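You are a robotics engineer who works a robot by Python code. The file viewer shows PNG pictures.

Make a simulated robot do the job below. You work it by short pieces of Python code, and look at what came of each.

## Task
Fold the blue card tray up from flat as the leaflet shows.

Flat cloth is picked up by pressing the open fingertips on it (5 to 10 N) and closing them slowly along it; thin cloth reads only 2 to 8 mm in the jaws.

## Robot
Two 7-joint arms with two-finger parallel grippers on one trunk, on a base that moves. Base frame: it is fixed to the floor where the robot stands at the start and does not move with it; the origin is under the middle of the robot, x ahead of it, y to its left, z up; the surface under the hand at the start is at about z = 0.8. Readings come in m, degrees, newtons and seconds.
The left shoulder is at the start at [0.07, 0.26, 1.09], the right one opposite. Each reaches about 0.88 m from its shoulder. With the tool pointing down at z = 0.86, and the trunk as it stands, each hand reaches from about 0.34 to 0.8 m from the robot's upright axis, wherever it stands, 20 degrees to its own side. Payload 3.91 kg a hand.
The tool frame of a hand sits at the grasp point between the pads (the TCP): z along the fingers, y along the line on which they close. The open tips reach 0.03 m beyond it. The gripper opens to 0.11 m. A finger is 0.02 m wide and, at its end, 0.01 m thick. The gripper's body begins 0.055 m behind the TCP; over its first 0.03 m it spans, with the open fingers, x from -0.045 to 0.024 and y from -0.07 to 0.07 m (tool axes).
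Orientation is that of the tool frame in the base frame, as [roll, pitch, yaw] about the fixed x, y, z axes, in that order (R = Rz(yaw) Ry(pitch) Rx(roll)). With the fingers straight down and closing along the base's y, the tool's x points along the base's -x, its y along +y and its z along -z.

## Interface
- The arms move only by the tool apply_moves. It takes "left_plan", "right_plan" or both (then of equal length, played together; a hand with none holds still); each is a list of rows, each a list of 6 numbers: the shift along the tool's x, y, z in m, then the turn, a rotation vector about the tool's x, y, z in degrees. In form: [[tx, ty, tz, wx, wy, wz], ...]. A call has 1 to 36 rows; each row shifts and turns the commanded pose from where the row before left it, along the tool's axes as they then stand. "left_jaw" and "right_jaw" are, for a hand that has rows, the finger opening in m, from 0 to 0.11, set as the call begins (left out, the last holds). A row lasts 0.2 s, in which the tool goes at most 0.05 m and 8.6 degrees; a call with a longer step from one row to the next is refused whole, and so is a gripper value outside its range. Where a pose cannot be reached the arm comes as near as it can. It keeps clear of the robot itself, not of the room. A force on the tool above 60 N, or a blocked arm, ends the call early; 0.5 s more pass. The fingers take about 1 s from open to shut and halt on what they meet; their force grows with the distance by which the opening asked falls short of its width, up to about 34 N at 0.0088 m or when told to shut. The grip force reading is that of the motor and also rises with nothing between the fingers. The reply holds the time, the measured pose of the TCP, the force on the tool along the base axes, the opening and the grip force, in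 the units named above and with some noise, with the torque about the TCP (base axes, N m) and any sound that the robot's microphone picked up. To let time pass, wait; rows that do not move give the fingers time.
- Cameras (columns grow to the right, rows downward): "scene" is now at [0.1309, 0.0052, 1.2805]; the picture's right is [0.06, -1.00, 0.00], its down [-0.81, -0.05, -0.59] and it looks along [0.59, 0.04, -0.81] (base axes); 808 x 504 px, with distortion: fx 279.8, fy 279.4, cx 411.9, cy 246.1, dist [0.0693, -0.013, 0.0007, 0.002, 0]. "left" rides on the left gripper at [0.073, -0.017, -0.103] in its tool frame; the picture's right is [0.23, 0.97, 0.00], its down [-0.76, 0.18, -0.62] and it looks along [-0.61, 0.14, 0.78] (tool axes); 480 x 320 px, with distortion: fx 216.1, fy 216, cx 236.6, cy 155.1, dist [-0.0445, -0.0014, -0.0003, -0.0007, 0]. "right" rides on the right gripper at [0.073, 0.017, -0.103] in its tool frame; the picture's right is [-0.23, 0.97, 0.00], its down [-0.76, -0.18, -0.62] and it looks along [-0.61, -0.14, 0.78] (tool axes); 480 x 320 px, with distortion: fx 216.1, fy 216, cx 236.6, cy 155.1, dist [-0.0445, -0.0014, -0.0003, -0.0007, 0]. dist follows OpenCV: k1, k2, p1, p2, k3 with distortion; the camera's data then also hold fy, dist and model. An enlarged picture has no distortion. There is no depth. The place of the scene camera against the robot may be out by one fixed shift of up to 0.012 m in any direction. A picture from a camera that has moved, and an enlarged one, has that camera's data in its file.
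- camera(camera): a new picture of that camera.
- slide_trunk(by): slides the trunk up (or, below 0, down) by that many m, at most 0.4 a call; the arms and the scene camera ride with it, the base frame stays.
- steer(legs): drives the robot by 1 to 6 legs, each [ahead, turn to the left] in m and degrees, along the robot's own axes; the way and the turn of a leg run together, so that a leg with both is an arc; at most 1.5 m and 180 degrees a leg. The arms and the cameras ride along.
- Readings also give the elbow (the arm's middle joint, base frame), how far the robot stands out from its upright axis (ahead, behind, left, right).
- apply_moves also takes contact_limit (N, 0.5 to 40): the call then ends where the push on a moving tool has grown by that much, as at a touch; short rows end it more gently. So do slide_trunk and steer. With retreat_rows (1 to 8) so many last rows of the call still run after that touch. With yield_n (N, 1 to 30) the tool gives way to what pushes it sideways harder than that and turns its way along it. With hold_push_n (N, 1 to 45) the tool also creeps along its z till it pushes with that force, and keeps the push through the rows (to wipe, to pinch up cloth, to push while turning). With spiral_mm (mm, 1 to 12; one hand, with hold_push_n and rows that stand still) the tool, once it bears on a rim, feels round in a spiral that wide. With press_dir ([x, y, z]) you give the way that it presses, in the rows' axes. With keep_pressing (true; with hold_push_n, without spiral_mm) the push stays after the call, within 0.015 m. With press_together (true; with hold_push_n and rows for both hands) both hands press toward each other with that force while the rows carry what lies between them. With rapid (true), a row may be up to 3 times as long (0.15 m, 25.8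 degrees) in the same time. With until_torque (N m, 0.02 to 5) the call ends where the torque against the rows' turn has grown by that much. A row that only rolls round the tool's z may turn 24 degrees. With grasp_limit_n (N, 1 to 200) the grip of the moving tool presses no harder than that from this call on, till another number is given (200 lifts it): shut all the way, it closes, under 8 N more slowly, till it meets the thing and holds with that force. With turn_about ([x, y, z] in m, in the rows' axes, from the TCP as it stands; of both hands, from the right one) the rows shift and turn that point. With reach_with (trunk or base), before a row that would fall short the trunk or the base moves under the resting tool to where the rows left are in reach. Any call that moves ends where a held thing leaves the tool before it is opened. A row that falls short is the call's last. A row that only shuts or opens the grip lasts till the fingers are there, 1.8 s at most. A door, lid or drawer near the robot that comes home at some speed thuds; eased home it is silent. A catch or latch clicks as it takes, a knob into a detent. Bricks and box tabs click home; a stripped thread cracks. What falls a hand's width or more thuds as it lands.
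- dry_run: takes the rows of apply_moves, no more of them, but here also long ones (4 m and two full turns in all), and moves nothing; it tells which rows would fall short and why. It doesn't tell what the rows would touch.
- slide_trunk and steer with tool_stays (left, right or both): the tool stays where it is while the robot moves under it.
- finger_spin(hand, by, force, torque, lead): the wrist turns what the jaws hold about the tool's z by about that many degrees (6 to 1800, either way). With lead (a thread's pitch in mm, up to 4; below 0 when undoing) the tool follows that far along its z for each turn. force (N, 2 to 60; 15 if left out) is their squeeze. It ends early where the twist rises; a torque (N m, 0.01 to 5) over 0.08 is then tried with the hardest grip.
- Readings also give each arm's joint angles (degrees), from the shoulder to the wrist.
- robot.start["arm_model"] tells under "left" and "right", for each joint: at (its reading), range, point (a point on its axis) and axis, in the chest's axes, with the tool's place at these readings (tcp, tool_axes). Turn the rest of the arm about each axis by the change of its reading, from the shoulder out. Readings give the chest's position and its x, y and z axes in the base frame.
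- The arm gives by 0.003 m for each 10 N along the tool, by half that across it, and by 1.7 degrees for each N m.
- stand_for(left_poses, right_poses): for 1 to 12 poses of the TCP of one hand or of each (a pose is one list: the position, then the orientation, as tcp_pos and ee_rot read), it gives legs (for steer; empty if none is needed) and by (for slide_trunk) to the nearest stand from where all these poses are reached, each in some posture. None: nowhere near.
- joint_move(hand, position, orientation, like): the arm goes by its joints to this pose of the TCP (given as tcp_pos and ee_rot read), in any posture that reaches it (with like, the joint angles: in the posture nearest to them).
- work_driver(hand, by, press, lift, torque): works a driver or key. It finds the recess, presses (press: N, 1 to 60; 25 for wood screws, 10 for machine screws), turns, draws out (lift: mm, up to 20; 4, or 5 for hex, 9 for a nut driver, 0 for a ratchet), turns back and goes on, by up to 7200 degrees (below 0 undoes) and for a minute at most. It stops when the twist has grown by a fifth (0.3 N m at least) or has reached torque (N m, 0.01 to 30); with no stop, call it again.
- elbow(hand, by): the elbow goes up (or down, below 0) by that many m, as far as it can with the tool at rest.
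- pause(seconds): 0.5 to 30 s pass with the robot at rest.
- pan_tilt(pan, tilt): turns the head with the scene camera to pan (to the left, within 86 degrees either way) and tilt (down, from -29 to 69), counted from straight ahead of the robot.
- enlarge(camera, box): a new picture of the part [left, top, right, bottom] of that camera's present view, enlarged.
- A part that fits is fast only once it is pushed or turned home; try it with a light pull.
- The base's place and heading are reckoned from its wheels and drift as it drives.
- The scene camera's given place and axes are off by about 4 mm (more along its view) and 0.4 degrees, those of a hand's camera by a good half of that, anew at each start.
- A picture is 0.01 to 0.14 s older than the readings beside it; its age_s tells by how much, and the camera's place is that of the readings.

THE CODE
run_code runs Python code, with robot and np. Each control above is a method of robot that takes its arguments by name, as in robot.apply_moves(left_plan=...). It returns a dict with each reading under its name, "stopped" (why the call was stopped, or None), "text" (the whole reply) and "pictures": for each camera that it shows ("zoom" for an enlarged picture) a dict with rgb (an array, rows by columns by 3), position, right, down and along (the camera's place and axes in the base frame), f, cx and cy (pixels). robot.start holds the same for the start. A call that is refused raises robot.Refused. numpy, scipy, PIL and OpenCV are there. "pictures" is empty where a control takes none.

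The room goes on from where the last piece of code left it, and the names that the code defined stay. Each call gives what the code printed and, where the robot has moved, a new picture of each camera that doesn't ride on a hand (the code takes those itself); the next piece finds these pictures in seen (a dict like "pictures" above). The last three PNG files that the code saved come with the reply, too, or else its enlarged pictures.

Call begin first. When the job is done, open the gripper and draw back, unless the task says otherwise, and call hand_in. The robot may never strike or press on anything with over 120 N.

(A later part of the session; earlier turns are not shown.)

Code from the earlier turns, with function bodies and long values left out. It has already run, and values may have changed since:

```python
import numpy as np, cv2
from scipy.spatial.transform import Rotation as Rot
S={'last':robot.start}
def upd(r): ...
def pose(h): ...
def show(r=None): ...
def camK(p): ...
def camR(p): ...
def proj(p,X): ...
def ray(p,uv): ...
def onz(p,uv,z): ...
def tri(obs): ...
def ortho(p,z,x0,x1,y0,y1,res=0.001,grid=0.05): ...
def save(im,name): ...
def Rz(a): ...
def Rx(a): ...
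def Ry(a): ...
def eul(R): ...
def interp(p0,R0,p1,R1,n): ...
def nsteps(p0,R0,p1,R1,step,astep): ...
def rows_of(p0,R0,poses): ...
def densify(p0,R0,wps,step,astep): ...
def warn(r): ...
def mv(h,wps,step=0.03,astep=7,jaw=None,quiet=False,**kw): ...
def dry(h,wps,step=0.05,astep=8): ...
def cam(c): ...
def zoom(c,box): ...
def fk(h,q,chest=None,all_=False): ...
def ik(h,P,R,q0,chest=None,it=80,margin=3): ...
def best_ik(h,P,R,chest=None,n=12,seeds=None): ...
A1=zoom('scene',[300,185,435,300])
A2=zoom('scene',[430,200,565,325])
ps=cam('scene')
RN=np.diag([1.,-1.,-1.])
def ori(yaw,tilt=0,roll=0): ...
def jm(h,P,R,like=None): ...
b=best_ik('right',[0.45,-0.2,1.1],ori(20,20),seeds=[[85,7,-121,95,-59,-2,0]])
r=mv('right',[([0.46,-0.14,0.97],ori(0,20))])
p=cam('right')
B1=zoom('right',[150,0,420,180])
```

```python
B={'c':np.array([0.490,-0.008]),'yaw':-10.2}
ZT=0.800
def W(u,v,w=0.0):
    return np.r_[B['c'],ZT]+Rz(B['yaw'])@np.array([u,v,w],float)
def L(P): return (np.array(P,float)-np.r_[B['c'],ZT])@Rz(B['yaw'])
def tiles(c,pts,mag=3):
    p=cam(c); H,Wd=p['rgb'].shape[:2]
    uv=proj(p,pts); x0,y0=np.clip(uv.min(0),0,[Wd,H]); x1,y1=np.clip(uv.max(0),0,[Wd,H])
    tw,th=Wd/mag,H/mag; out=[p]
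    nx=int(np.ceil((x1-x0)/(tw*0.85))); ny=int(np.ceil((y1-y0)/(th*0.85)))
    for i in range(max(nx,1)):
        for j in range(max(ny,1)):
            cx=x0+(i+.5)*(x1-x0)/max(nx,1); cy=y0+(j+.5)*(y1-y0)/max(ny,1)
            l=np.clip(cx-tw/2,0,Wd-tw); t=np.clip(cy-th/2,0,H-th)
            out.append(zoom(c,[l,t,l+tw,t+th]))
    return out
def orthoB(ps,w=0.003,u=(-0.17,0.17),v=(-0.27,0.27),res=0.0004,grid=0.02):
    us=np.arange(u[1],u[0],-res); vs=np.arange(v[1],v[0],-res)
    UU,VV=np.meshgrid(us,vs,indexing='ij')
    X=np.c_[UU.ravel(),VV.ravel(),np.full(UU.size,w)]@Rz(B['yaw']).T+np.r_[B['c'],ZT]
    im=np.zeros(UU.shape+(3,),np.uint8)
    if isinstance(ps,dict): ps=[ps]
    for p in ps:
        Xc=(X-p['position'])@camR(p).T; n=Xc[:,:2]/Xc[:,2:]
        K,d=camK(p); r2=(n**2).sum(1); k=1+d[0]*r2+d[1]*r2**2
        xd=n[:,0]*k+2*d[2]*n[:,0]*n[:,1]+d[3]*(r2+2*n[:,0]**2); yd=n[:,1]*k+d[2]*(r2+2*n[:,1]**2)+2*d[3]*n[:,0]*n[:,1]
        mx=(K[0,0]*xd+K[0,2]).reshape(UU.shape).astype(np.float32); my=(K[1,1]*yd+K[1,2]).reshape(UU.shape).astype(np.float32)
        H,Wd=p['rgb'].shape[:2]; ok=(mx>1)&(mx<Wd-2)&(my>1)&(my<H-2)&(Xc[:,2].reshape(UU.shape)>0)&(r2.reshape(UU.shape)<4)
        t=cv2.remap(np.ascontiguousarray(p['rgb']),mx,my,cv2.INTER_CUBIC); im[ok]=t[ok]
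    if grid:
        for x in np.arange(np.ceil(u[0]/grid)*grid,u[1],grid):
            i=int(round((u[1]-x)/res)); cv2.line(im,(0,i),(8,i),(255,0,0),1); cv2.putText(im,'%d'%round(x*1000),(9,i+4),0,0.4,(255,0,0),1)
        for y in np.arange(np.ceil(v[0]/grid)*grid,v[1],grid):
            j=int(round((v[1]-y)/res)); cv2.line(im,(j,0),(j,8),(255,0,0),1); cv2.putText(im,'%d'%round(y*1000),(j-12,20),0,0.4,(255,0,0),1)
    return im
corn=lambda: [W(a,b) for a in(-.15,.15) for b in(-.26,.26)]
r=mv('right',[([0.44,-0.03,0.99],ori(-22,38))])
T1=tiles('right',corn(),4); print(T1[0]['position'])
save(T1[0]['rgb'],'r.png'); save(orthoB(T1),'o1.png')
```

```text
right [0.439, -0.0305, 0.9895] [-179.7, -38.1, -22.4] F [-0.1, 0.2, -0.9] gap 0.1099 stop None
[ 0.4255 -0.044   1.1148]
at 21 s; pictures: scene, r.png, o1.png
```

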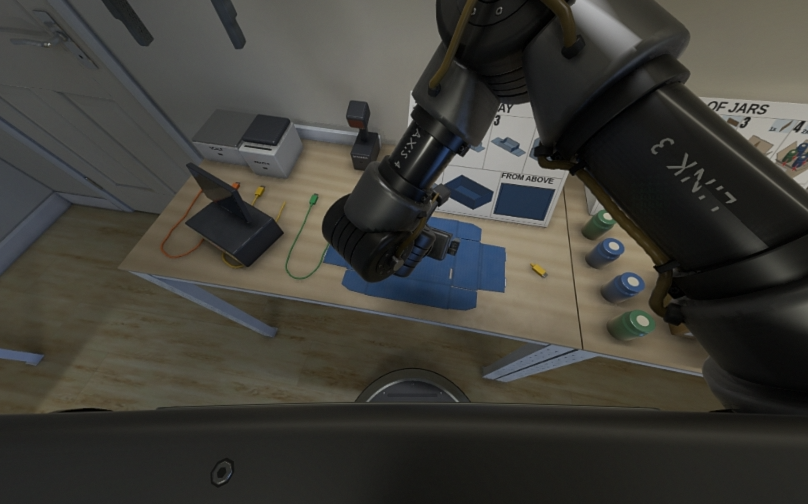

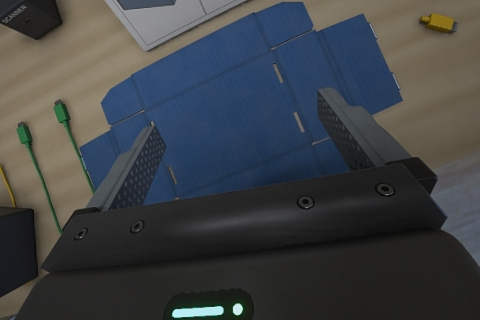

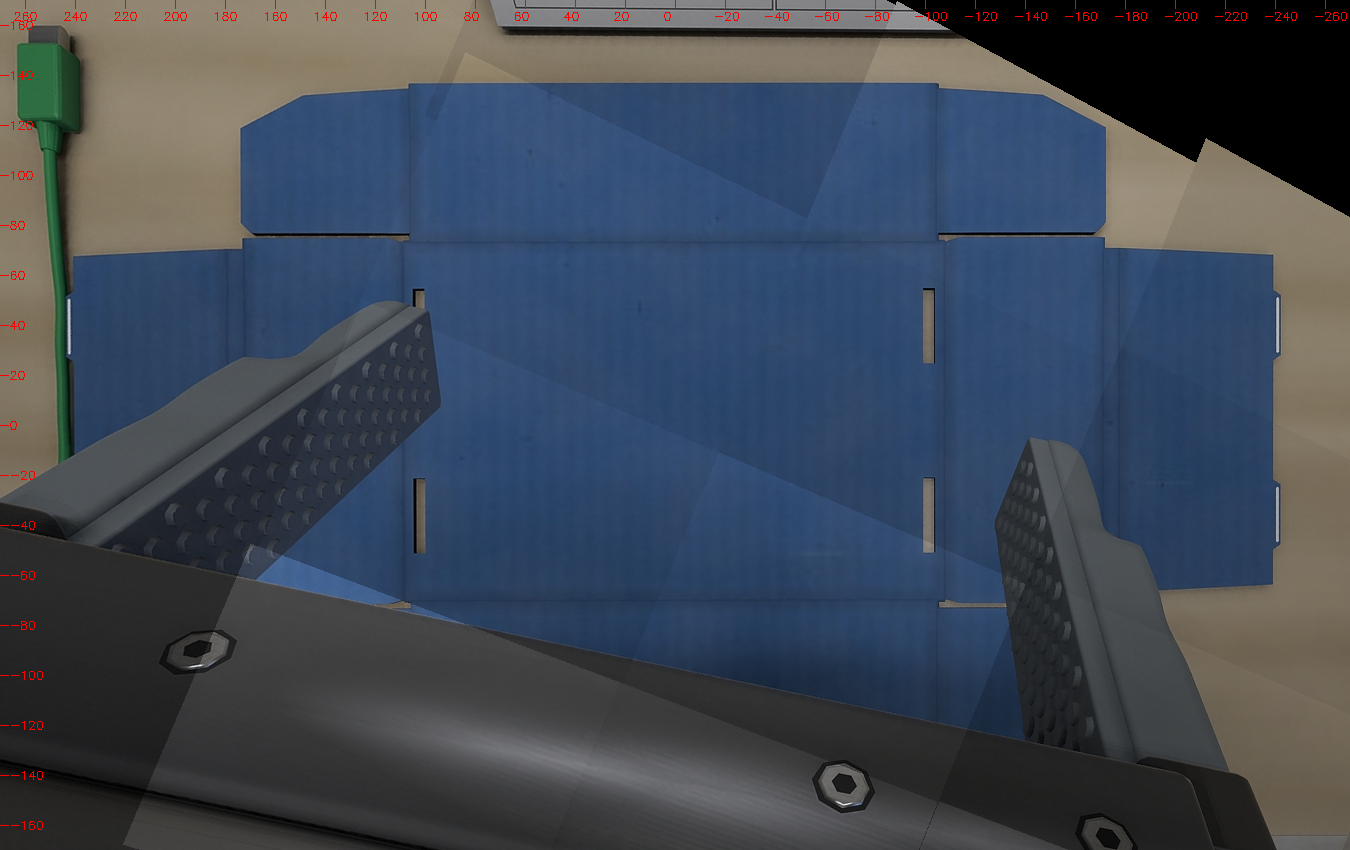

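```python
r=mv('right',[([0.44,-0.2,1.0],ori(20,40)),([0.44,-0.2,0.93],ori(70,72))])
show()
T2=tiles('right',corn(),4); print(T2[0]['position'])
save(T2[0]['rgb'],'r.png'); save(orthoB(T2),'o1.png'); save(orthoB([A1,A2]),'o2.png')
```

```text
right [0.4399, -0.201, 0.9297] [-178.8, -72.2, 68.8] F [-0.2, -0.2, 0.1] gap 0.1099 stop None
t 24.6 stopped None
  left [0.5636, 0.2898, 1.3] [-180.0, 0.0, -180.0] F [0.1, -0.5, -0.7] gap 0.1098 gf 0.1 j [137.2, 21.7, -129.6, 78.0, -83.7, 45.5, 133.2]
  right [0.4399, -0.201, 0.9297] [-178.8, -72.2, 68.8] F [-0.2, -0.2, 0.1] gap 0.1099 gf 0.1 j [43.9, 62.5, -87.5, 110.8, -0.9, 15.3, -131.0]
[ 0.4299 -0.2779  1.0309]
at 25 s; pictures: scene, r.png, o1.png, o2.png
```

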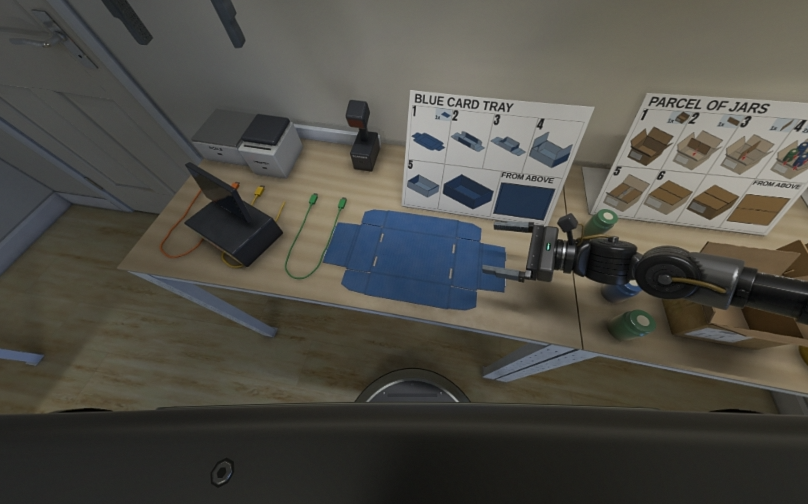

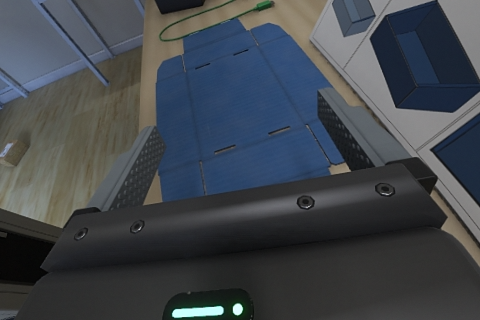

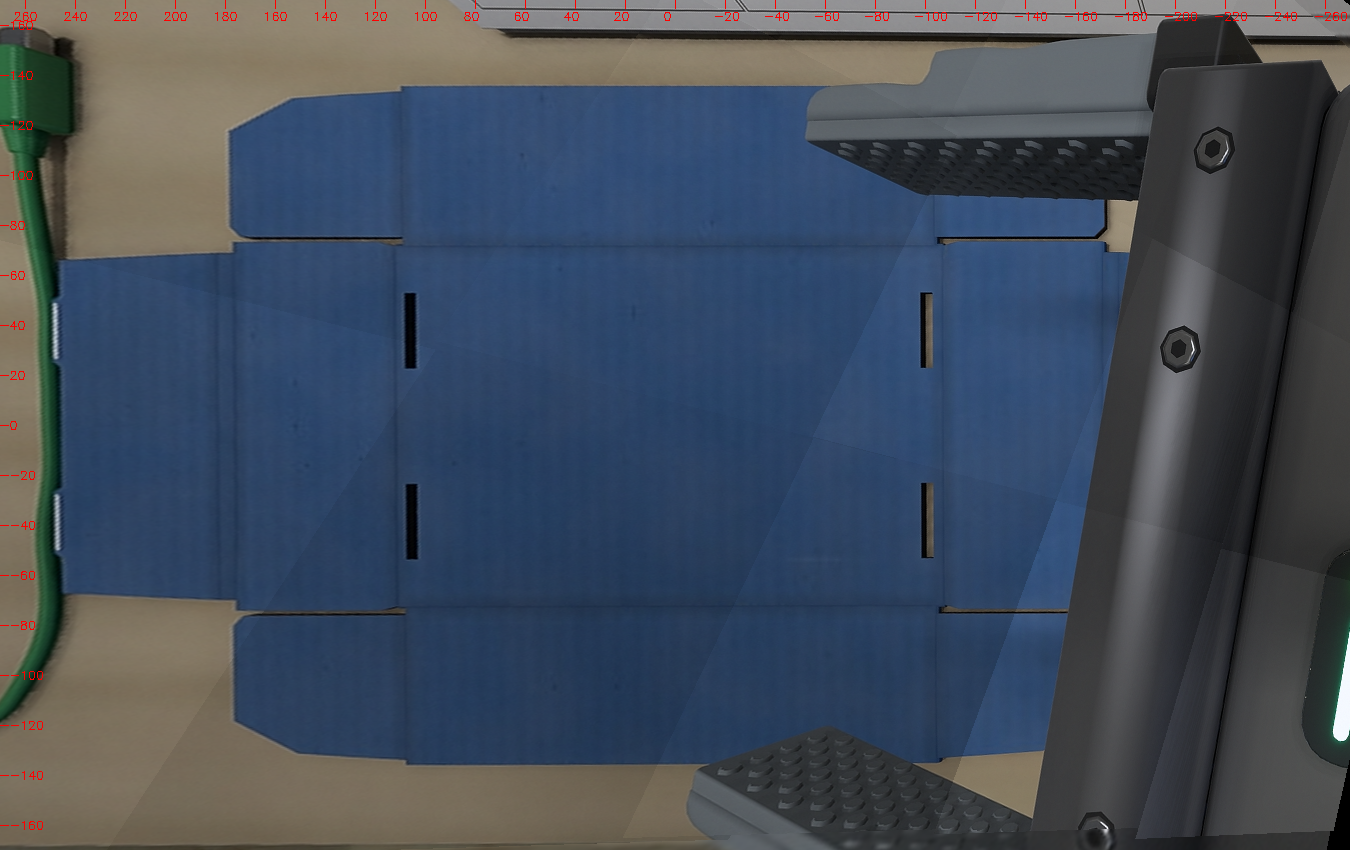

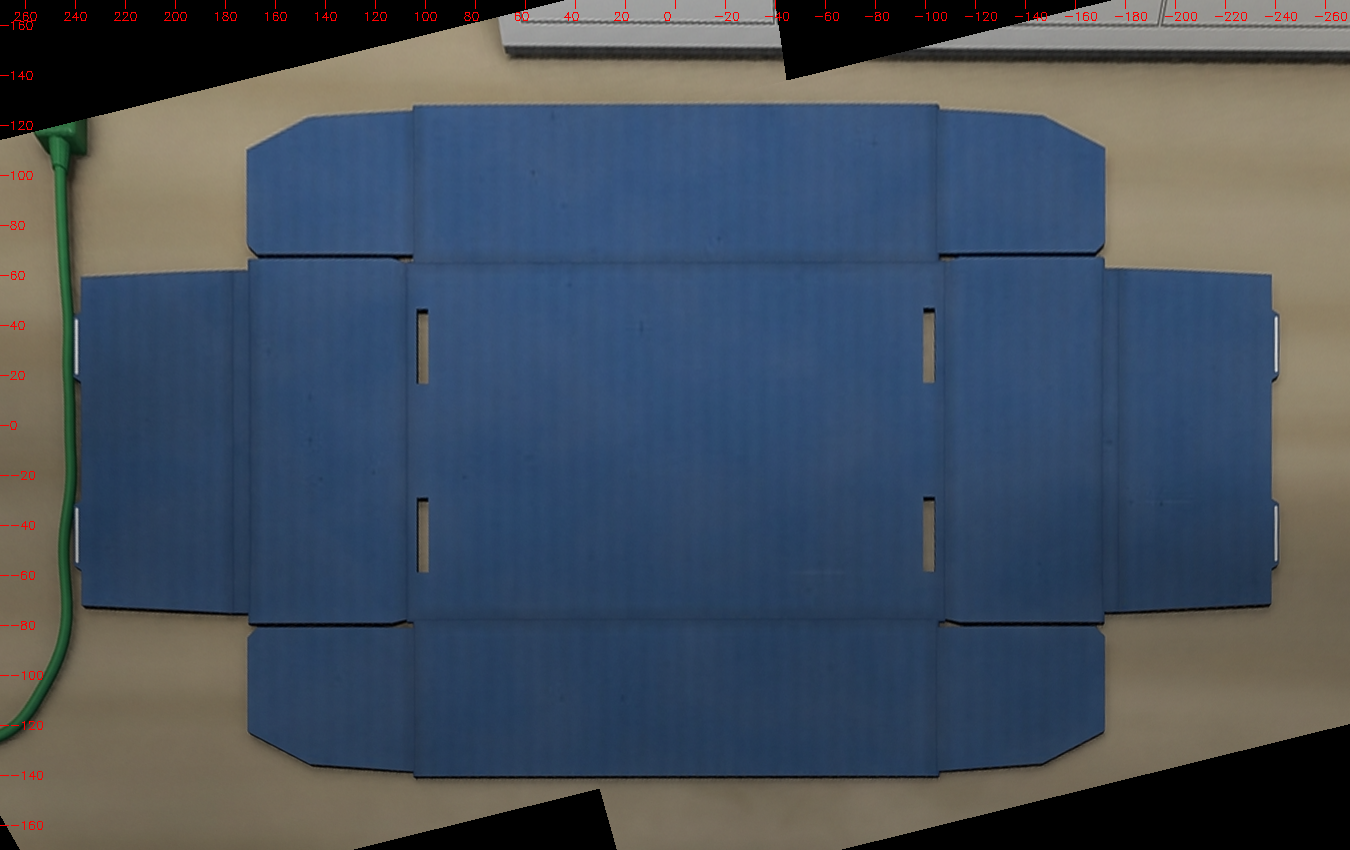

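```python
r=mv('right',[([0.44,-0.2,1.02],ori(60,55)),([0.42,-0.22,1.02],ori(30,15))])
show()
p1=robot.start['pictures']['scene']
for n,a,b in [('leafTL',(433,37),(411,90)),('leafBL',(415,189),(402,204)),('leafBR',(600,219),(549,226)),('leafTR',(677,52),(594,107)),('monA',(150,108),(187,162)),('monB',(204,136),(226,186)),('j1',(690,204),(608,217)),('j2',(707,241),(614,246)),('j3',(746,288),(632,280)),('j4',(777,346),(645,320)),('scan',(368,63),(357,102))]:
    X,e=tri([(p1,a),(ps,b)]); print(n,X,L(X),np.round(e,4))
```

```text
right [0.4203, -0.2193, 1.0209] [179.6, -15.1, 30.4] F [-0.2, -0.3, -0.1] gap 0.1099 stop None
t 28.1 stopped None
  left [0.5634, 0.2898, 1.3003] [-180.0, 0.0, -180.0] F [0.2, 0.3, 0.2] gap 0.1098 gf 0.0 j [137.1, 21.9, -129.6, 78.4, -83.3, 45.3, 133.6]
  right [0.4203, -0.2193, 1.0209] [179.6, -15.1, 30.4] F [-0.2, -0.3, -0.1] gap 0.1099 gf 0.1 j [97.0, 40.1, -103.2, 137.3, -74.2, -16.6, -24.9]
leafTL [0.7983 0.0055 1.0628] [0.3011 0.0679 0.2628] [0.0017 0.0017]
leafBL [0.6756 0.0321 0.7804] [ 0.1756  0.0723 -0.0196] [0.0002 0.0002]
leafBR [ 0.5884 -0.3929  0.7888] [ 0.1651 -0.3614 -0.0112] [0.0024 0.0024]
leafTR [ 0.7181 -0.4032  1.066 ] [ 0.2945 -0.3486  0.266 ] [0.0006 0.0006]
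monA [0.6215 0.5169 0.9931] [0.0364 0.5399 0.1931] [0.0013 0.0013]
monB [0.5789 0.424  0.968 ] [0.011  0.4409 0.168 ] [0.0071 0.0071]
j1 [ 0.5564 -0.4949  0.8747] [ 0.1515 -0.4674  0.0747] [0.0011 0.0011]
j2 [ 0.4735 -0.4855  0.8688] [ 0.0683 -0.4729  0.0688] [0.0004 0.0004]
j3 [ 0.384  -0.4927  0.869 ] [-0.0185 -0.4958  0.069 ] [0.0016 0.0016]
j4 [ 0.2983 -0.4906  0.8591] [-0.1032 -0.5089  0.0591] [0.0006 0.0006]
scan [0.8644 0.1548 0.989 ] [0.3396 0.2265 0.189 ] [0.001 0.001]
at 28 s; pictures: scene
```

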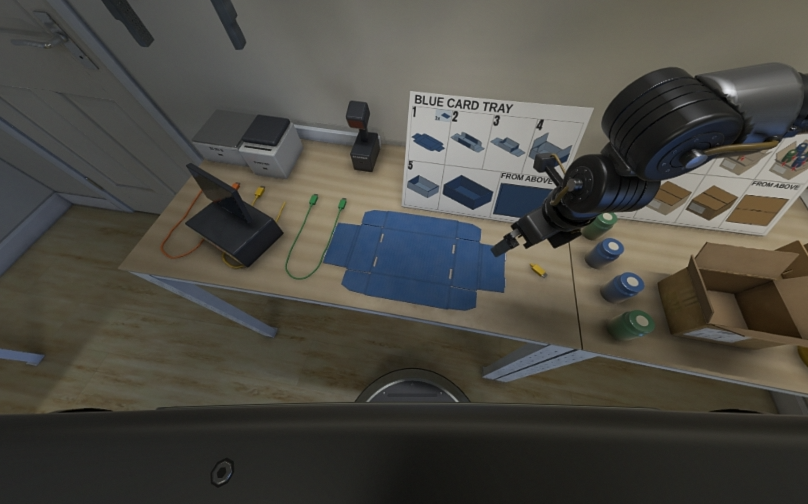

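```python
B['c']=W(0.0005,0.0005)[:2]
def OB(yaw,tilt=0,roll=0): return Rz(B['yaw'])@ori(yaw,tilt,roll)
def rotB(axis,a): return Rz(B['yaw'])@Rot.from_euler(axis,a,degrees=True).as_matrix()@Rz(-B['yaw'])
def tcp_for(pt,R,off=(0,0,0.03)): return np.array(pt)-R@np.array(off,float)
def rep(h,P,R,seeds=None,n=8):
    sd=seeds or [S['last'][h+'_joint angles'],[85,7,-121,95,-59,-2,0],[85,7,-121,95,-59,-2,90],[85,7,-121,95,-59,-2,-90],[45,30,-70,90,-50,-30,0]]
    b=best_ik(h,P,R,seeds=sd,n=n)
    if b is None: print(h,'none'); return None
    _,_,pts,_=fk(h,b[1],None,True)
    print(h,'margin',round(b[0]),b[1].round(),'elbow',L(pts[3]).round(3),'wrist',L(pts[5]).round(3)); return b[1]
RL=OB(-90,20,180); PL=tcp_for(W(0,0.06,0.002),RL)
qL=rep('left',PL+[0,0,0.12],RL); rep('left',PL,RL,[qL])
RR=rotB('y',-2.5)@OB(-90,0,0); print(RR.round(2))
PR=tcp_for(W(-0.14,-0.05,0),RR,(0,0.055,0.03)); print(L(PR))
qR=rep('right',PR+[0,0,0.1],RR); rep('right',PR,RR,[qR])
```

```text
left margin 25 [  97.   16. -122.   98.  -40.    9.   72.] elbow [-0.112  0.334  0.519] wrist [-0.     0.135  0.329]
left margin 25 [  81.   14. -122.   85.  -38.    4.   61.] elbow [-0.112  0.318  0.417] wrist [-0.     0.135  0.209]
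[[-0.18 -0.98  0.04]
 [-0.98  0.18 -0.01]
 [ 0.   -0.04 -1.  ]]
[-0.0864 -0.05    0.0324]
right margin 20 [  94.    0. -117.  113.  -64.   -8.  120.] elbow [-0.001 -0.233  0.507] wrist [-0.095 -0.05   0.322]
right margin 22 [  82.   -1. -124.  101.  -59.  -16.  111.] elbow [-0.008 -0.226  0.425] wrist [-0.095 -0.05   0.222]
at 28 s; pictures: none, as the robot has not moved
```

```python
def jaw(h,g,n=1,**kw):
    r=upd(robot.apply_moves(**{h+'_plan':[[0]*6]*n,h+'_jaw':g},**kw)); warn(r); return r
jaw('left',0.0)
mv('left',[([0.50,0.25,1.2],None)])
r=jm('left',PL+[0,0,0.12],RL,like=qL)
r=jm('right',PR+[0,-0.03,0.1],RR,like=qR)
show()
save(cam('left')['rgb'],'l.png'); save(cam('right')['rgb'],'r.png')
```

```text
left [0.498, 0.2487, 1.2001] [-180.0, 0.0, -180.0] F [-0.9, -0.2, 0.1] gap 0.0001 stop None
left [0.5029, 0.0599, 0.9499] [-179.8, 20.1, 79.6] j [98.2, 15.8, -123.5, 98.5, -38.9, 9.9, 73.1] stop None
right [0.3968, -0.0718, 0.9334] [-177.3, 0.2, -100.4] j [94.4, 4.7, -119.3, 116.5, -63.1, -10.9, 119.1] stop None
t 37.3 stopped None
  left [0.5031, 0.0604, 0.9501] [-179.7, 20.2, 79.8] F [0.2, 1.1, 0.0] gap 0.0001 gf 26.5 j [96.7, 15.8, -123.5, 97.6, -38.7, 9.1, 72.3]
  right [0.3968, -0.0718, 0.9334] [-177.3, 0.2, -100.4] F [0.4, 1.2, -0.2] gap 0.1099 gf 0.1 j [94.4, 4.7, -119.3, 116.5, -63.1, -10.9, 119.1]
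at 37 s; pictures: scene, l.png, r.png
```

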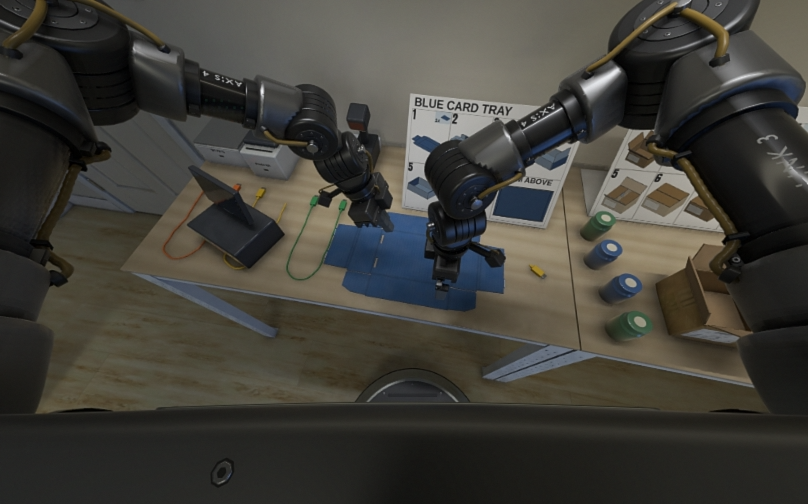

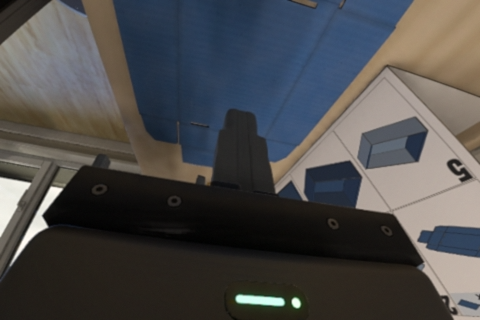

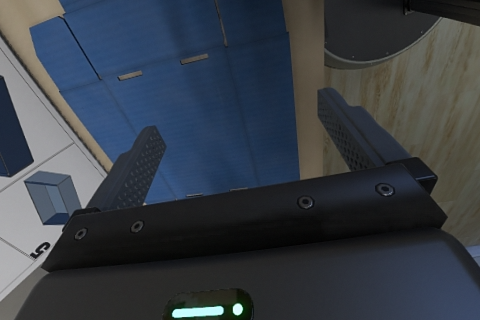

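```python
def pt(h,off): p,R=pose(h); return p+R@np.array(off,float)
def FB(h): return (np.array(S['last'][h+'_contact_force'])@Rz(B['yaw'])).round(1)
def still(h,n=3,**kw):
    r=upd(robot.apply_moves(**{h+'_plan':[[0]*6]*n},**kw)); warn(r); return r
def shiftB(h,d,**kw):
    p,R=pose(h); return mv(h,[(p+Rz(B['yaw'])@np.array(d,float),R)],**kw)
def toolv(h,dB): return [float(x) for x in pose(h)[1].T@Rz(B['yaw'])@np.array(dB,float)]
mv('left',[(PL+[0,0,0.02],RL)])
mv('left',[(PL+[0,0,-0.01],RL)],step=0.002,contact_limit=3)
print('left tip',L(pt('left',(0,0,0.03))), 'corner',L(pt('left',(0.01,0,0.03))))
r=still('left',5,hold_push_n=10,keep_pressing=True,press_dir=toolv('left',(0,0,-1)))
print(FB('left'),L(pt('left',(0.01,0,0.03))))
PR=tcp_for(W(-0.141,-0.05,0),RR,(0,0.055,0.03))
mv('right',[(PR+[0,0,0.06],RR),(PR+[0,0,0.012],RR)])
mv('right',[(PR+[0,0,-0.008],RR)],step=0.001,contact_limit=2)
still('right'); print(FB('right'),L(pt('right',(0,0.055,0.03))),FB('left'))
save(cam('right')['rgb'],'r.png'); z=zoom('right',[270,50,390,130])
save(z['rgb'],'z.png')
```

```text
left [0.5054, 0.0616, 0.8499] [179.9, 20.0, 79.6] F [-0.6, -0.3, 0.5] gap 0.0001 stop None
  ! stopped in row 10 (left hand): the force on the tool changed by as much as was asked; the commanded pose now lies on the row's line, as far along as the tool got
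left [0.5037, 0.0627, 0.8349] [179.8, 20.0, 79.6] F [-0.4, 0.1, 0.3] gap 0.0001 stop stopped in row 10 (left hand): the force on the tool changed by as much as was asked; the commanded pose now lies on the row's line, as far along as the tool got
left tip [0.0005 0.0612 0.0067] corner [0.0006 0.0706 0.0033]
[-1.2  0.5  9.9] [0.0005 0.0706 0.003 ]
right [0.3978, -0.0394, 0.8444] [-177.3, 0.2, -100.3] F [0.2, 0.7, 0.2] gap 0.1099 stop None
  ! stopped in row 17 (right hand): the force on the tool changed by as much as was asked; the commanded pose now lies on the row's line, as far along as the tool got
right [0.3959, -0.0404, 0.8322] [-177.8, -0.1, -99.8] F [0.5, -0.4, 0.6] gap 0.1099 stop stopped in row 17 (right hand): the force on the tool changed by as much as was asked; the commanded pose now lies on the row's line, as far along as the tool got
[-0.7  0.1 -0.2] [-0.1412 -0.0495  0.0002] [-0.8  0.7  9.7]
at 49 s; pictures: scene, r.png, z.png
```

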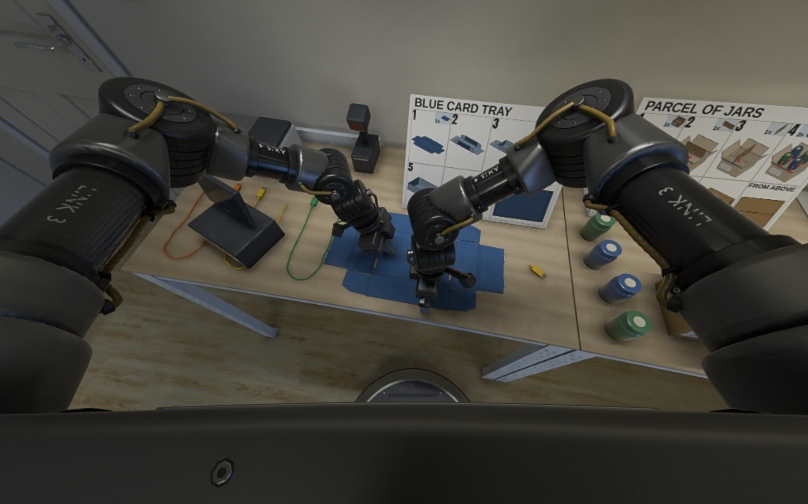

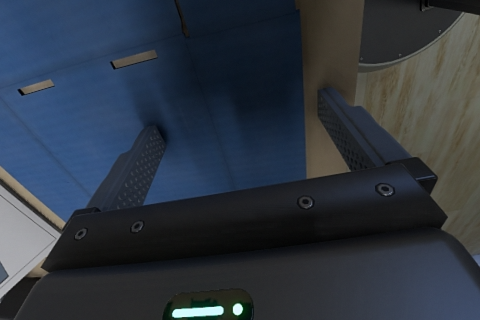

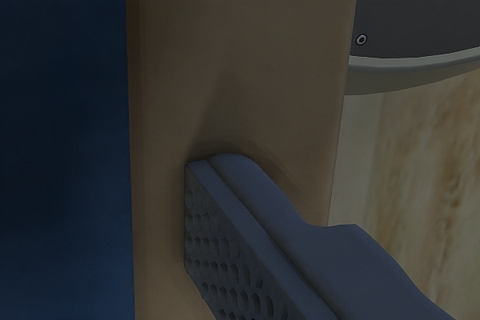

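```python
NP=(0,0.055,0.03)
r=shiftB('right',(0.010,0,0),step=0.001,contact_limit=2.5)
still('right'); print(FB('right'),L(pt('right',NP)),FB('left'))
r=still('right',5,hold_push_n=3,press_dir=toolv('right',(1,0,0)))
print(FB('right'),L(pt('right',NP)),FB('left'))
z=zoom('right',[270,50,390,130]); save(z['rgb'],'z.png')
```

```text
! stopped in row 10 (right hand): the force on the tool changed by as much as was asked; the commanded pose now lies on the row's line, as far along as the tool got
right [0.4033, -0.0428, 0.833] [-178.1, -0.1, -99.7] F [-1.3, 0.4, 0.0] gap 0.1099 stop stopped in row 10 (right hand): the force on the tool changed by as much as was asked; the commanded pose now lies on the row's line, as far along as the tool got
[-2.5 -0.4  0.4] [-0.1336 -0.0506  0.0012] [-0.7  1.5  9.5]
[-3.  -1.5 -0.1] [-0.1332 -0.0507  0.0009] [-0.1 -0.3  8.9]
at 53 s; pictures: scene, z.png
```

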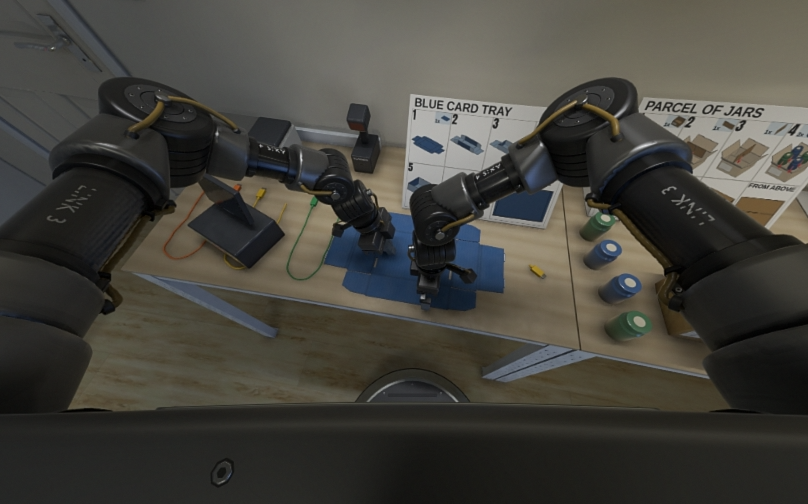

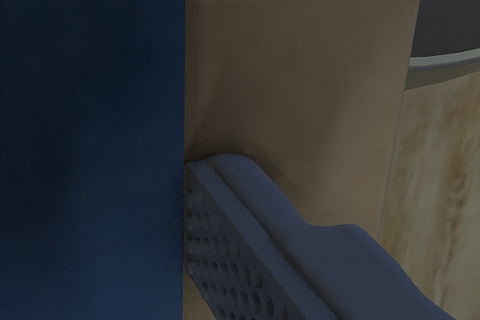

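```python
row=toolv('right',(0,0,0.001))+[0,0,0]
r=upd(robot.apply_moves(right_plan=[row]*12+[[0]*6]*2,hold_push_n=3.5,press_dir=toolv('right',(1,0,0)))); warn(r)
print(FB('right'),L(pt('right',NP)),FB('left'))
save(cam('right')['rgb'],'r.png');z=zoom('right',[270,50,390,130]); save(z['rgb'],'z.png')
```

```text
[ 0.6 -0.3 -0.9] [-0.1196 -0.0508  0.0125] [0.9 2.8 9.8]
at 57 s; pictures: scene, r.png, z.png
```

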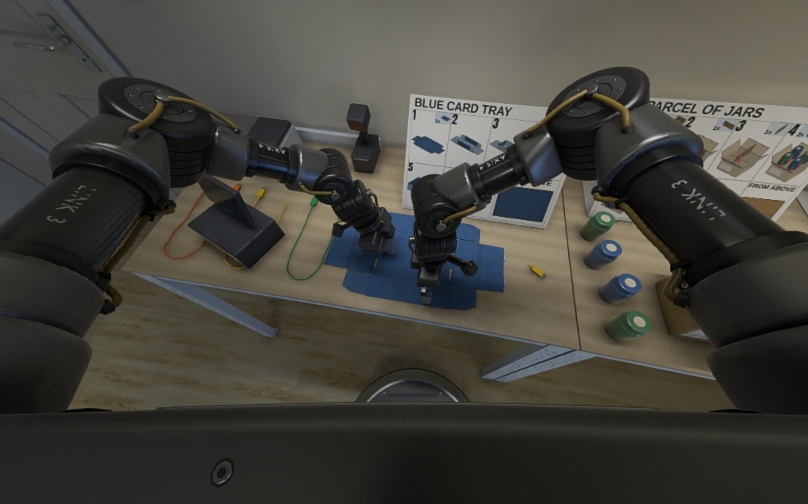

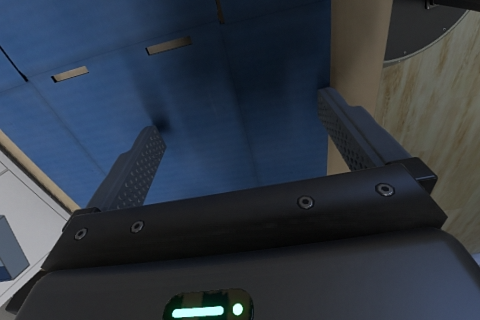

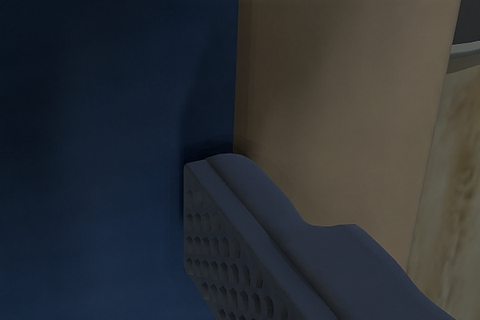

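```python
def rel(h,dB,n=1,hold=0,**kw):
    row=toolv(h,np.array(dB,float)/n)+[0,0,0]
    r=upd(robot.apply_moves(**{h+'_plan':[row]*n+[[0]*6]*hold},**kw)); 
    if r['stopped'] and 'as much as was asked' not in r['stopped']: warn(r)
    return r
def st(h,off,tag=''):
    print(tag,'F',FB(h),'pt',(L(pt(h,off))*1000).round(1),'other F',FB('left' if h=='right' else 'right'),'gap',S['last'][h+'_finger_gap'])
PR=tcp_for(W(-0.1375,-0.03,0),RR,NP)
mv('right',[(PR+[0,0,0.012],RR),(PR+[0,0,0.004],RR)],step=0.01)
rel('right',(0,0,-0.007),n=10,contact_limit=2); still('right'); st('right',NP,'down')
rel('right',(0,0,-0.0005),hold=3); st('right',NP,'press')
for i in range(8):
    rel('right',(0.0007,0,0),hold=3); st('right',NP,'in')
    if FB('right')[0]<-6.5: break
z=zoom('right',[290,70,370,123]); save(z['rgb'],'z.png')
```

```text
right [0.4036, -0.0225, 0.8362] [-177.3, 0.0, -100.4] F [0.5, -1.0, -0.7] gap 0.1099 stop None
down F [-0.1 -0.   0.6] pt [-138.9  -30.     0. ] other F [ 1.1  1.5 10.4] gap 0.1099
press F [ 0.2 -0.9  1.4] pt [-136.   -29.9    0. ] other F [1.2 0.6 9.3] gap 0.1098
in F [ 0.5 -1.   1.8] pt [-136.   -29.9    0. ] other F [0.3 1.6 9.4] gap 0.1098
in F [0.  0.4 0. ] pt [-136.3  -29.     0.7] other F [ 0.4  1.2 10. ] gap 0.1099
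in F [-0.1  0.3 -0.2] pt [-136.3  -29.     0.8] other F [ 0.9  2.1 10.5] gap 0.1099
in F [-0.3  1.5  1.4] pt [-134.9  -29.7    1.3] other F [1.4 1.7 9.6] gap 0.1099
in F [0.1 0.3 0.5] pt [-133.9  -29.5    0.2] other F [0.7 1.6 9.7] gap 0.1099
in F [-0.6  0.6 -1. ] pt [-133.   -29.3    0.6] other F [ 0.8  0.6 10. ] gap 0.1099
in F [-0.8  0.6  0.2] pt [-133.   -29.3    0.4] other F [1.4 0.1 9.6] gap 0.1099
in F [-0.4  0.5  1.9] pt [-132.9  -29.4    0.4] other F [-0.   0.7 10. ] gap 0.1099
at 68 s; pictures: scene, z.png
```

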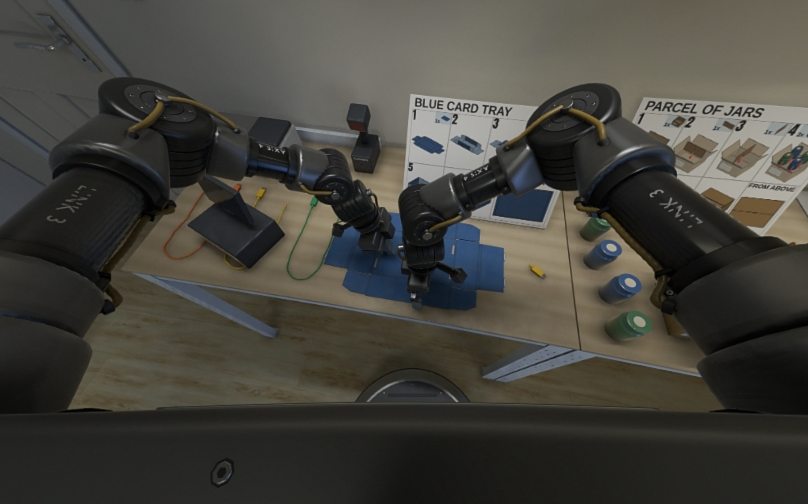

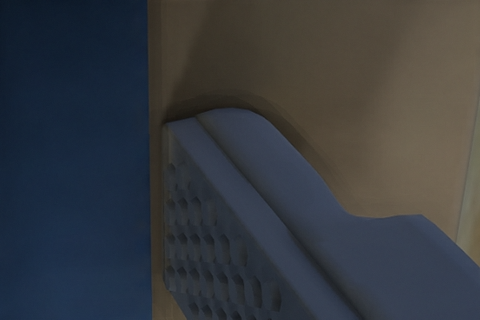

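```python
for i in range(8):
    rel('right',(0.0008,0,0),hold=3); st('right',NP,'in')
    if FB('right')[0]<-5.5: break
z=zoom('right',[290,70,370,123]); save(z['rgb'],'z.png')
ims=[z['rgb']]
for i in range(3):
    rel('right',(0.0003,0,0.002),hold=2); st('right',NP,'up')
    ims.append(zoom('right',[290,70,370,123])['rgb'])
def sheet(ims,nc=2):
    while len(ims)%nc: ims=ims+[ims[0]*0]
    return np.vstack([np.hstack(ims[i:i+nc]) for i in range(0,len(ims),nc)])
save(sheet(ims),'z.png')
```

```text
in F [-1.5 -0.9  1.9] pt [-131.4  -29.7    0.9] other F [1.5 0.9 9.5] gap 0.1099
in F [-3.7  0.1  0.6] pt [-131.   -29.7    1.1] other F [2.8 1.  9.9] gap 0.1099
in F [-3.7 -0.9 -0.8] pt [-131.7  -29.3    0. ] other F [1.2 1.2 8.4] gap 0.1099
in F [-4.4 -0.7 -0.5] pt [-130.4  -29.5    0. ] other F [0.6 2.3 7.7] gap 0.1099
in F [-3.8 -1.8  0.3] pt [-129.8  -29.9    0. ] other F [1.3 1.6 8.3] gap 0.1099
in F [-6.  -1.8 -0.1] pt [-129.1  -31.3    0.6] other F [ 2.5  1.9 11.8] gap 0.1099
up F [-5.6 -2.9 -0.9] pt [-128.5  -31.5    1.7] other F [ 3.8  1.6 10.7] gap 0.1099
up F [-5.7 -2.6 -1.2] pt [-128.2  -31.7    2.1] other F [ 3.4  2.5 11. ] gap 0.1099
up F [-5.3 -3.4 -1.9] pt [-129.9  -32.2    5.2] other F [ 2.8  1.3 10.6] gap 0.1099
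at 76 s; pictures: scene, z.png
```

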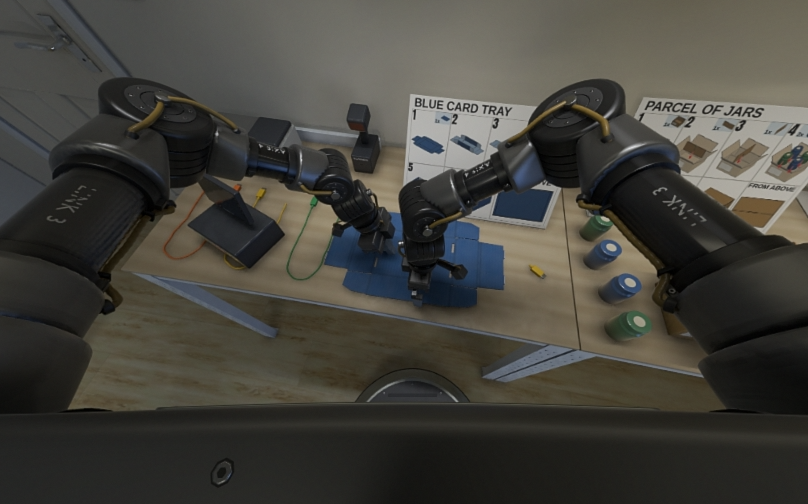

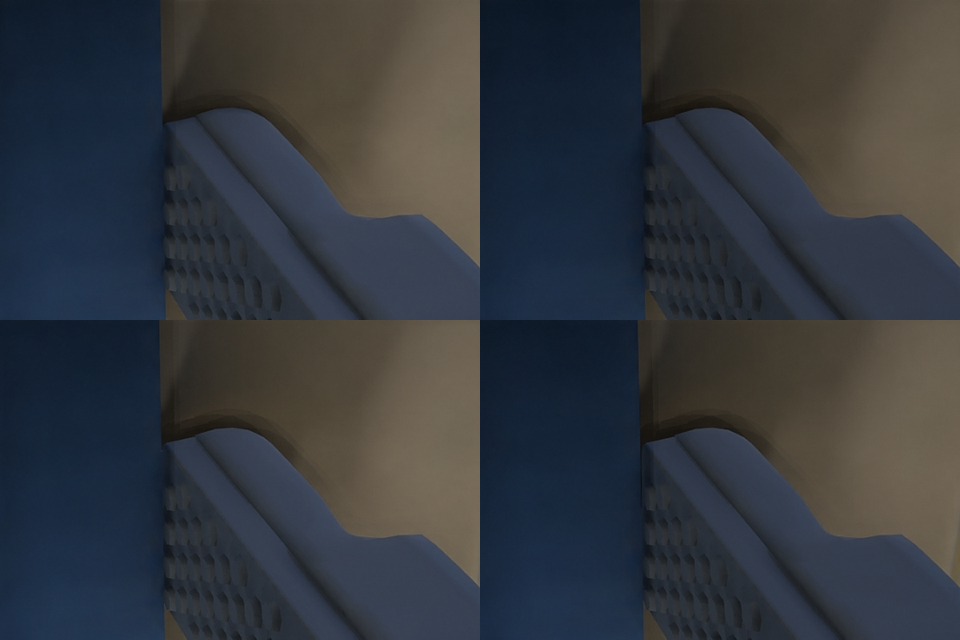

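```python
def relpath(h,ds,hold=2,**kw):
    rows=[toolv(h,d)+[0,0,0] for d in ds]+[[0]*6]*hold
    r=upd(robot.apply_moves(**{h+'_plan':rows},**kw)); warn(r); return r
def arc_d(a0,a1,n,rad=0.063,bias=0.0,dirv=(1,0,0)):
    a=np.radians(np.linspace(a0,a1,n+1)); x=-rad*np.cos(a)+np.linspace(0,bias,n+1); w=rad*np.sin(a)
    return [np.array(dirv,float)*dx+np.array([0,0,dw]) for dx,dw in zip(np.diff(x),np.diff(w))]
ims=[]
for a0,a1 in((5,20),(20,35)):
    relpath('right',arc_d(a0,a1,6,bias=0.001)); st('right',NP,'arc %d'%a1)
    ims+= [zoom('right',[290,70,370,123])['rgb'],cam('right')['rgb']]
save(sheet(ims),'z.png')
```

```text
arc 20 F [ 0.4 -0.2 -0.2] pt [-120.7  -29.3   23.1] other F [2.9 1.5 9.6] gap 0.1099
arc 35 F [-0.4 -0.7 -0.5] pt [-112.2  -30.    35.7] other F [2.2 1.3 9.2] gap 0.1099
at 79 s; pictures: scene, z.png
```

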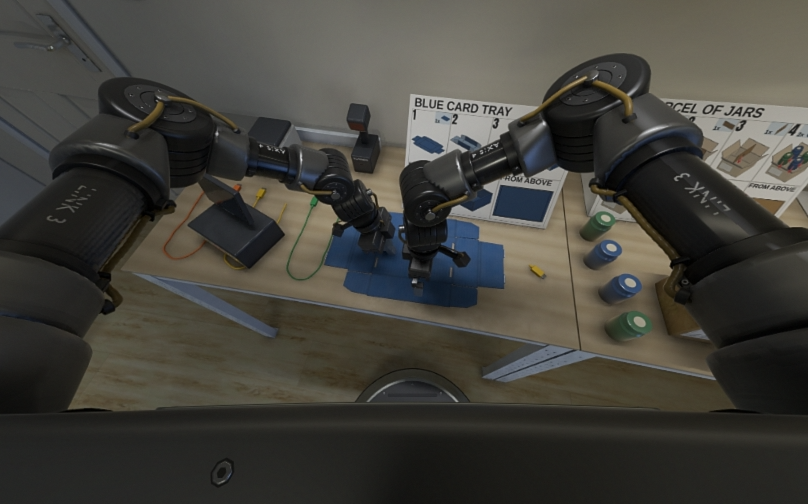

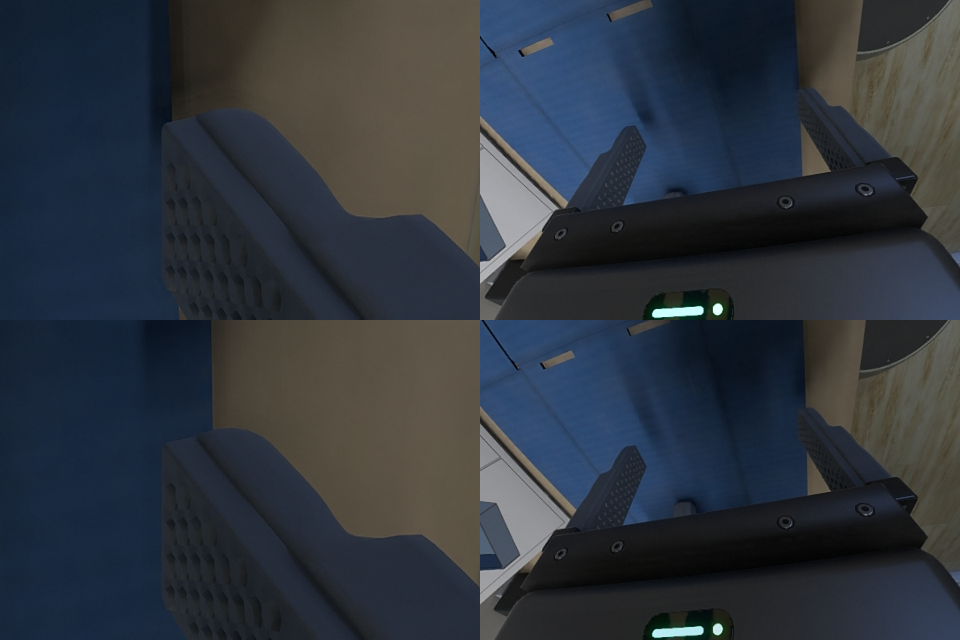

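```python
z=zoom('scene',[330,255,490,330]); save(z['rgb'],'s.png')
save(cam('left')['rgb'],'l.png')
T=tiles('right',[W(-.16,-.18),W(-.16,0.05),W(0,-.18),W(0,0.05)],3)
save(orthoB(T,w=0.002,u=(-0.18,0.02),v=(-0.19,0.06),res=0.0003,grid=0.01),'o.png')
```

```text
at 79 s; pictures: s.png, l.png, o.png
```

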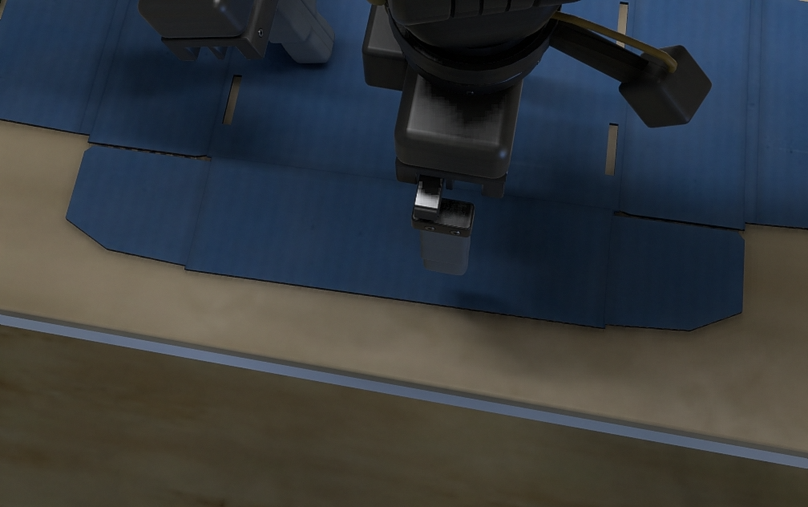

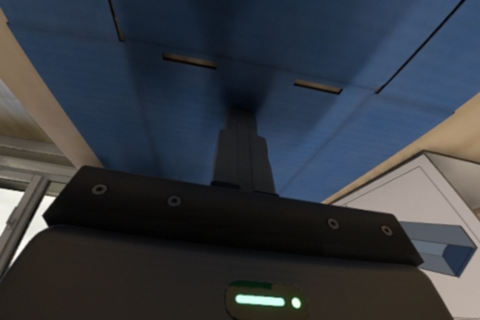

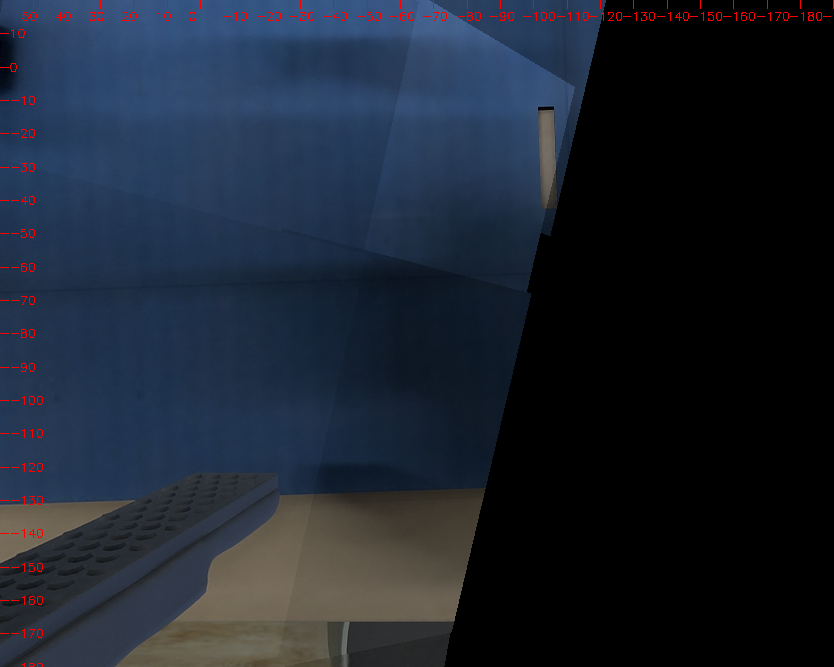

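```python
TB={'c':B['c'].copy(),'yaw':B['yaw']}
def moveB(du,dv,dyaw):
    B['c']=W(du,dv)[:2]; B['yaw']+=dyaw
moveB(0.0063,-0.0012,2.0)
r=still('left',8,hold_push_n=28,keep_pressing=True,press_dir=toolv('left',(0,0,-1)))
st('left',(0,0,0.03),'hold')
RR=rotB('y',-2.5)@OB(-90,0,0)
PR=tcp_for(W(-0.139,-0.02,0),RR,NP)
mv('right',[(PR+[0,0,0.035],RR),(PR+[0,0,0.004],RR)],step=0.015)
rel('right',(0,0,-0.007),n=10,contact_limit=2); still('right'); st('right',NP,'down')
rel('right',(0,0,-0.001),hold=3); st('right',NP,'press')
rel('right',(0.008,0,0),n=8,contact_limit=4); still('right'); st('right',NP,'in')
r=still('right',6,hold_push_n=10,press_dir=toolv('right',(1,0,0))); st('right',NP,'push')
ims=[zoom('right',[290,70,370,123])['rgb']]
save(sheet(ims),'z.png')
```

```text
hold F [ 0.4  3.3 28.4] pt [-2.1 62.5  6.4] other F [ 0.9 -0.6  0.9] gap 0.0001
right [0.4089, -0.0178, 0.8359] [-177.4, -0.1, -98.3] F [-0.7, -0.8, 0.1] gap 0.1099 stop None
down F [-0.1 -0.7  0.3] pt [-139.6  -20.8    0.9] other F [ 0.7  4.7 28. ] gap 0.1099
press F [0.6 0.8 0.3] pt [-139.6  -20.8    0.9] other F [ 0.3  4.6 27.5] gap 0.1099
in F [-2.4  0.9 -0.6] pt [-134.3  -20.9    0. ] other F [ 1.3  3.6 26.8] gap 0.1099
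push F [-9.5 -1.9  0.3] pt [-133.   -21.1    0.9] other F [ 5.3  2.7 27. ] gap 0.1099
at 91 s; pictures: scene, z.png
```

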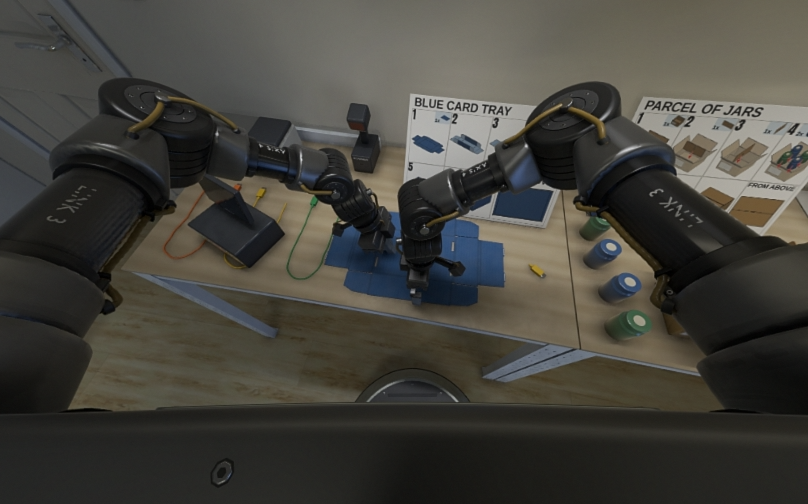

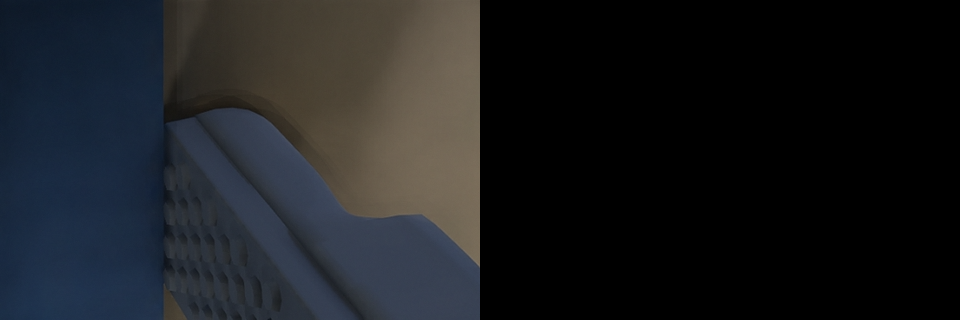

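```python
relpath('right',arc_d(0,13,5),hold=1,hold_push_n=10,press_dir=toolv('right',(1,0,0))); st('right',NP,'arc')
ims=[zoom('right',[290,70,370,123])['rgb'],cam('right')['rgb']]
save(sheet(ims),'z.png')
```

```text
arc F [ 0.5  0.4 -0.8] pt [-125.9  -21.2   14.3] other F [ 2.8  1.5 28.8] gap 0.1099
at 93 s; pictures: scene, z.png
```

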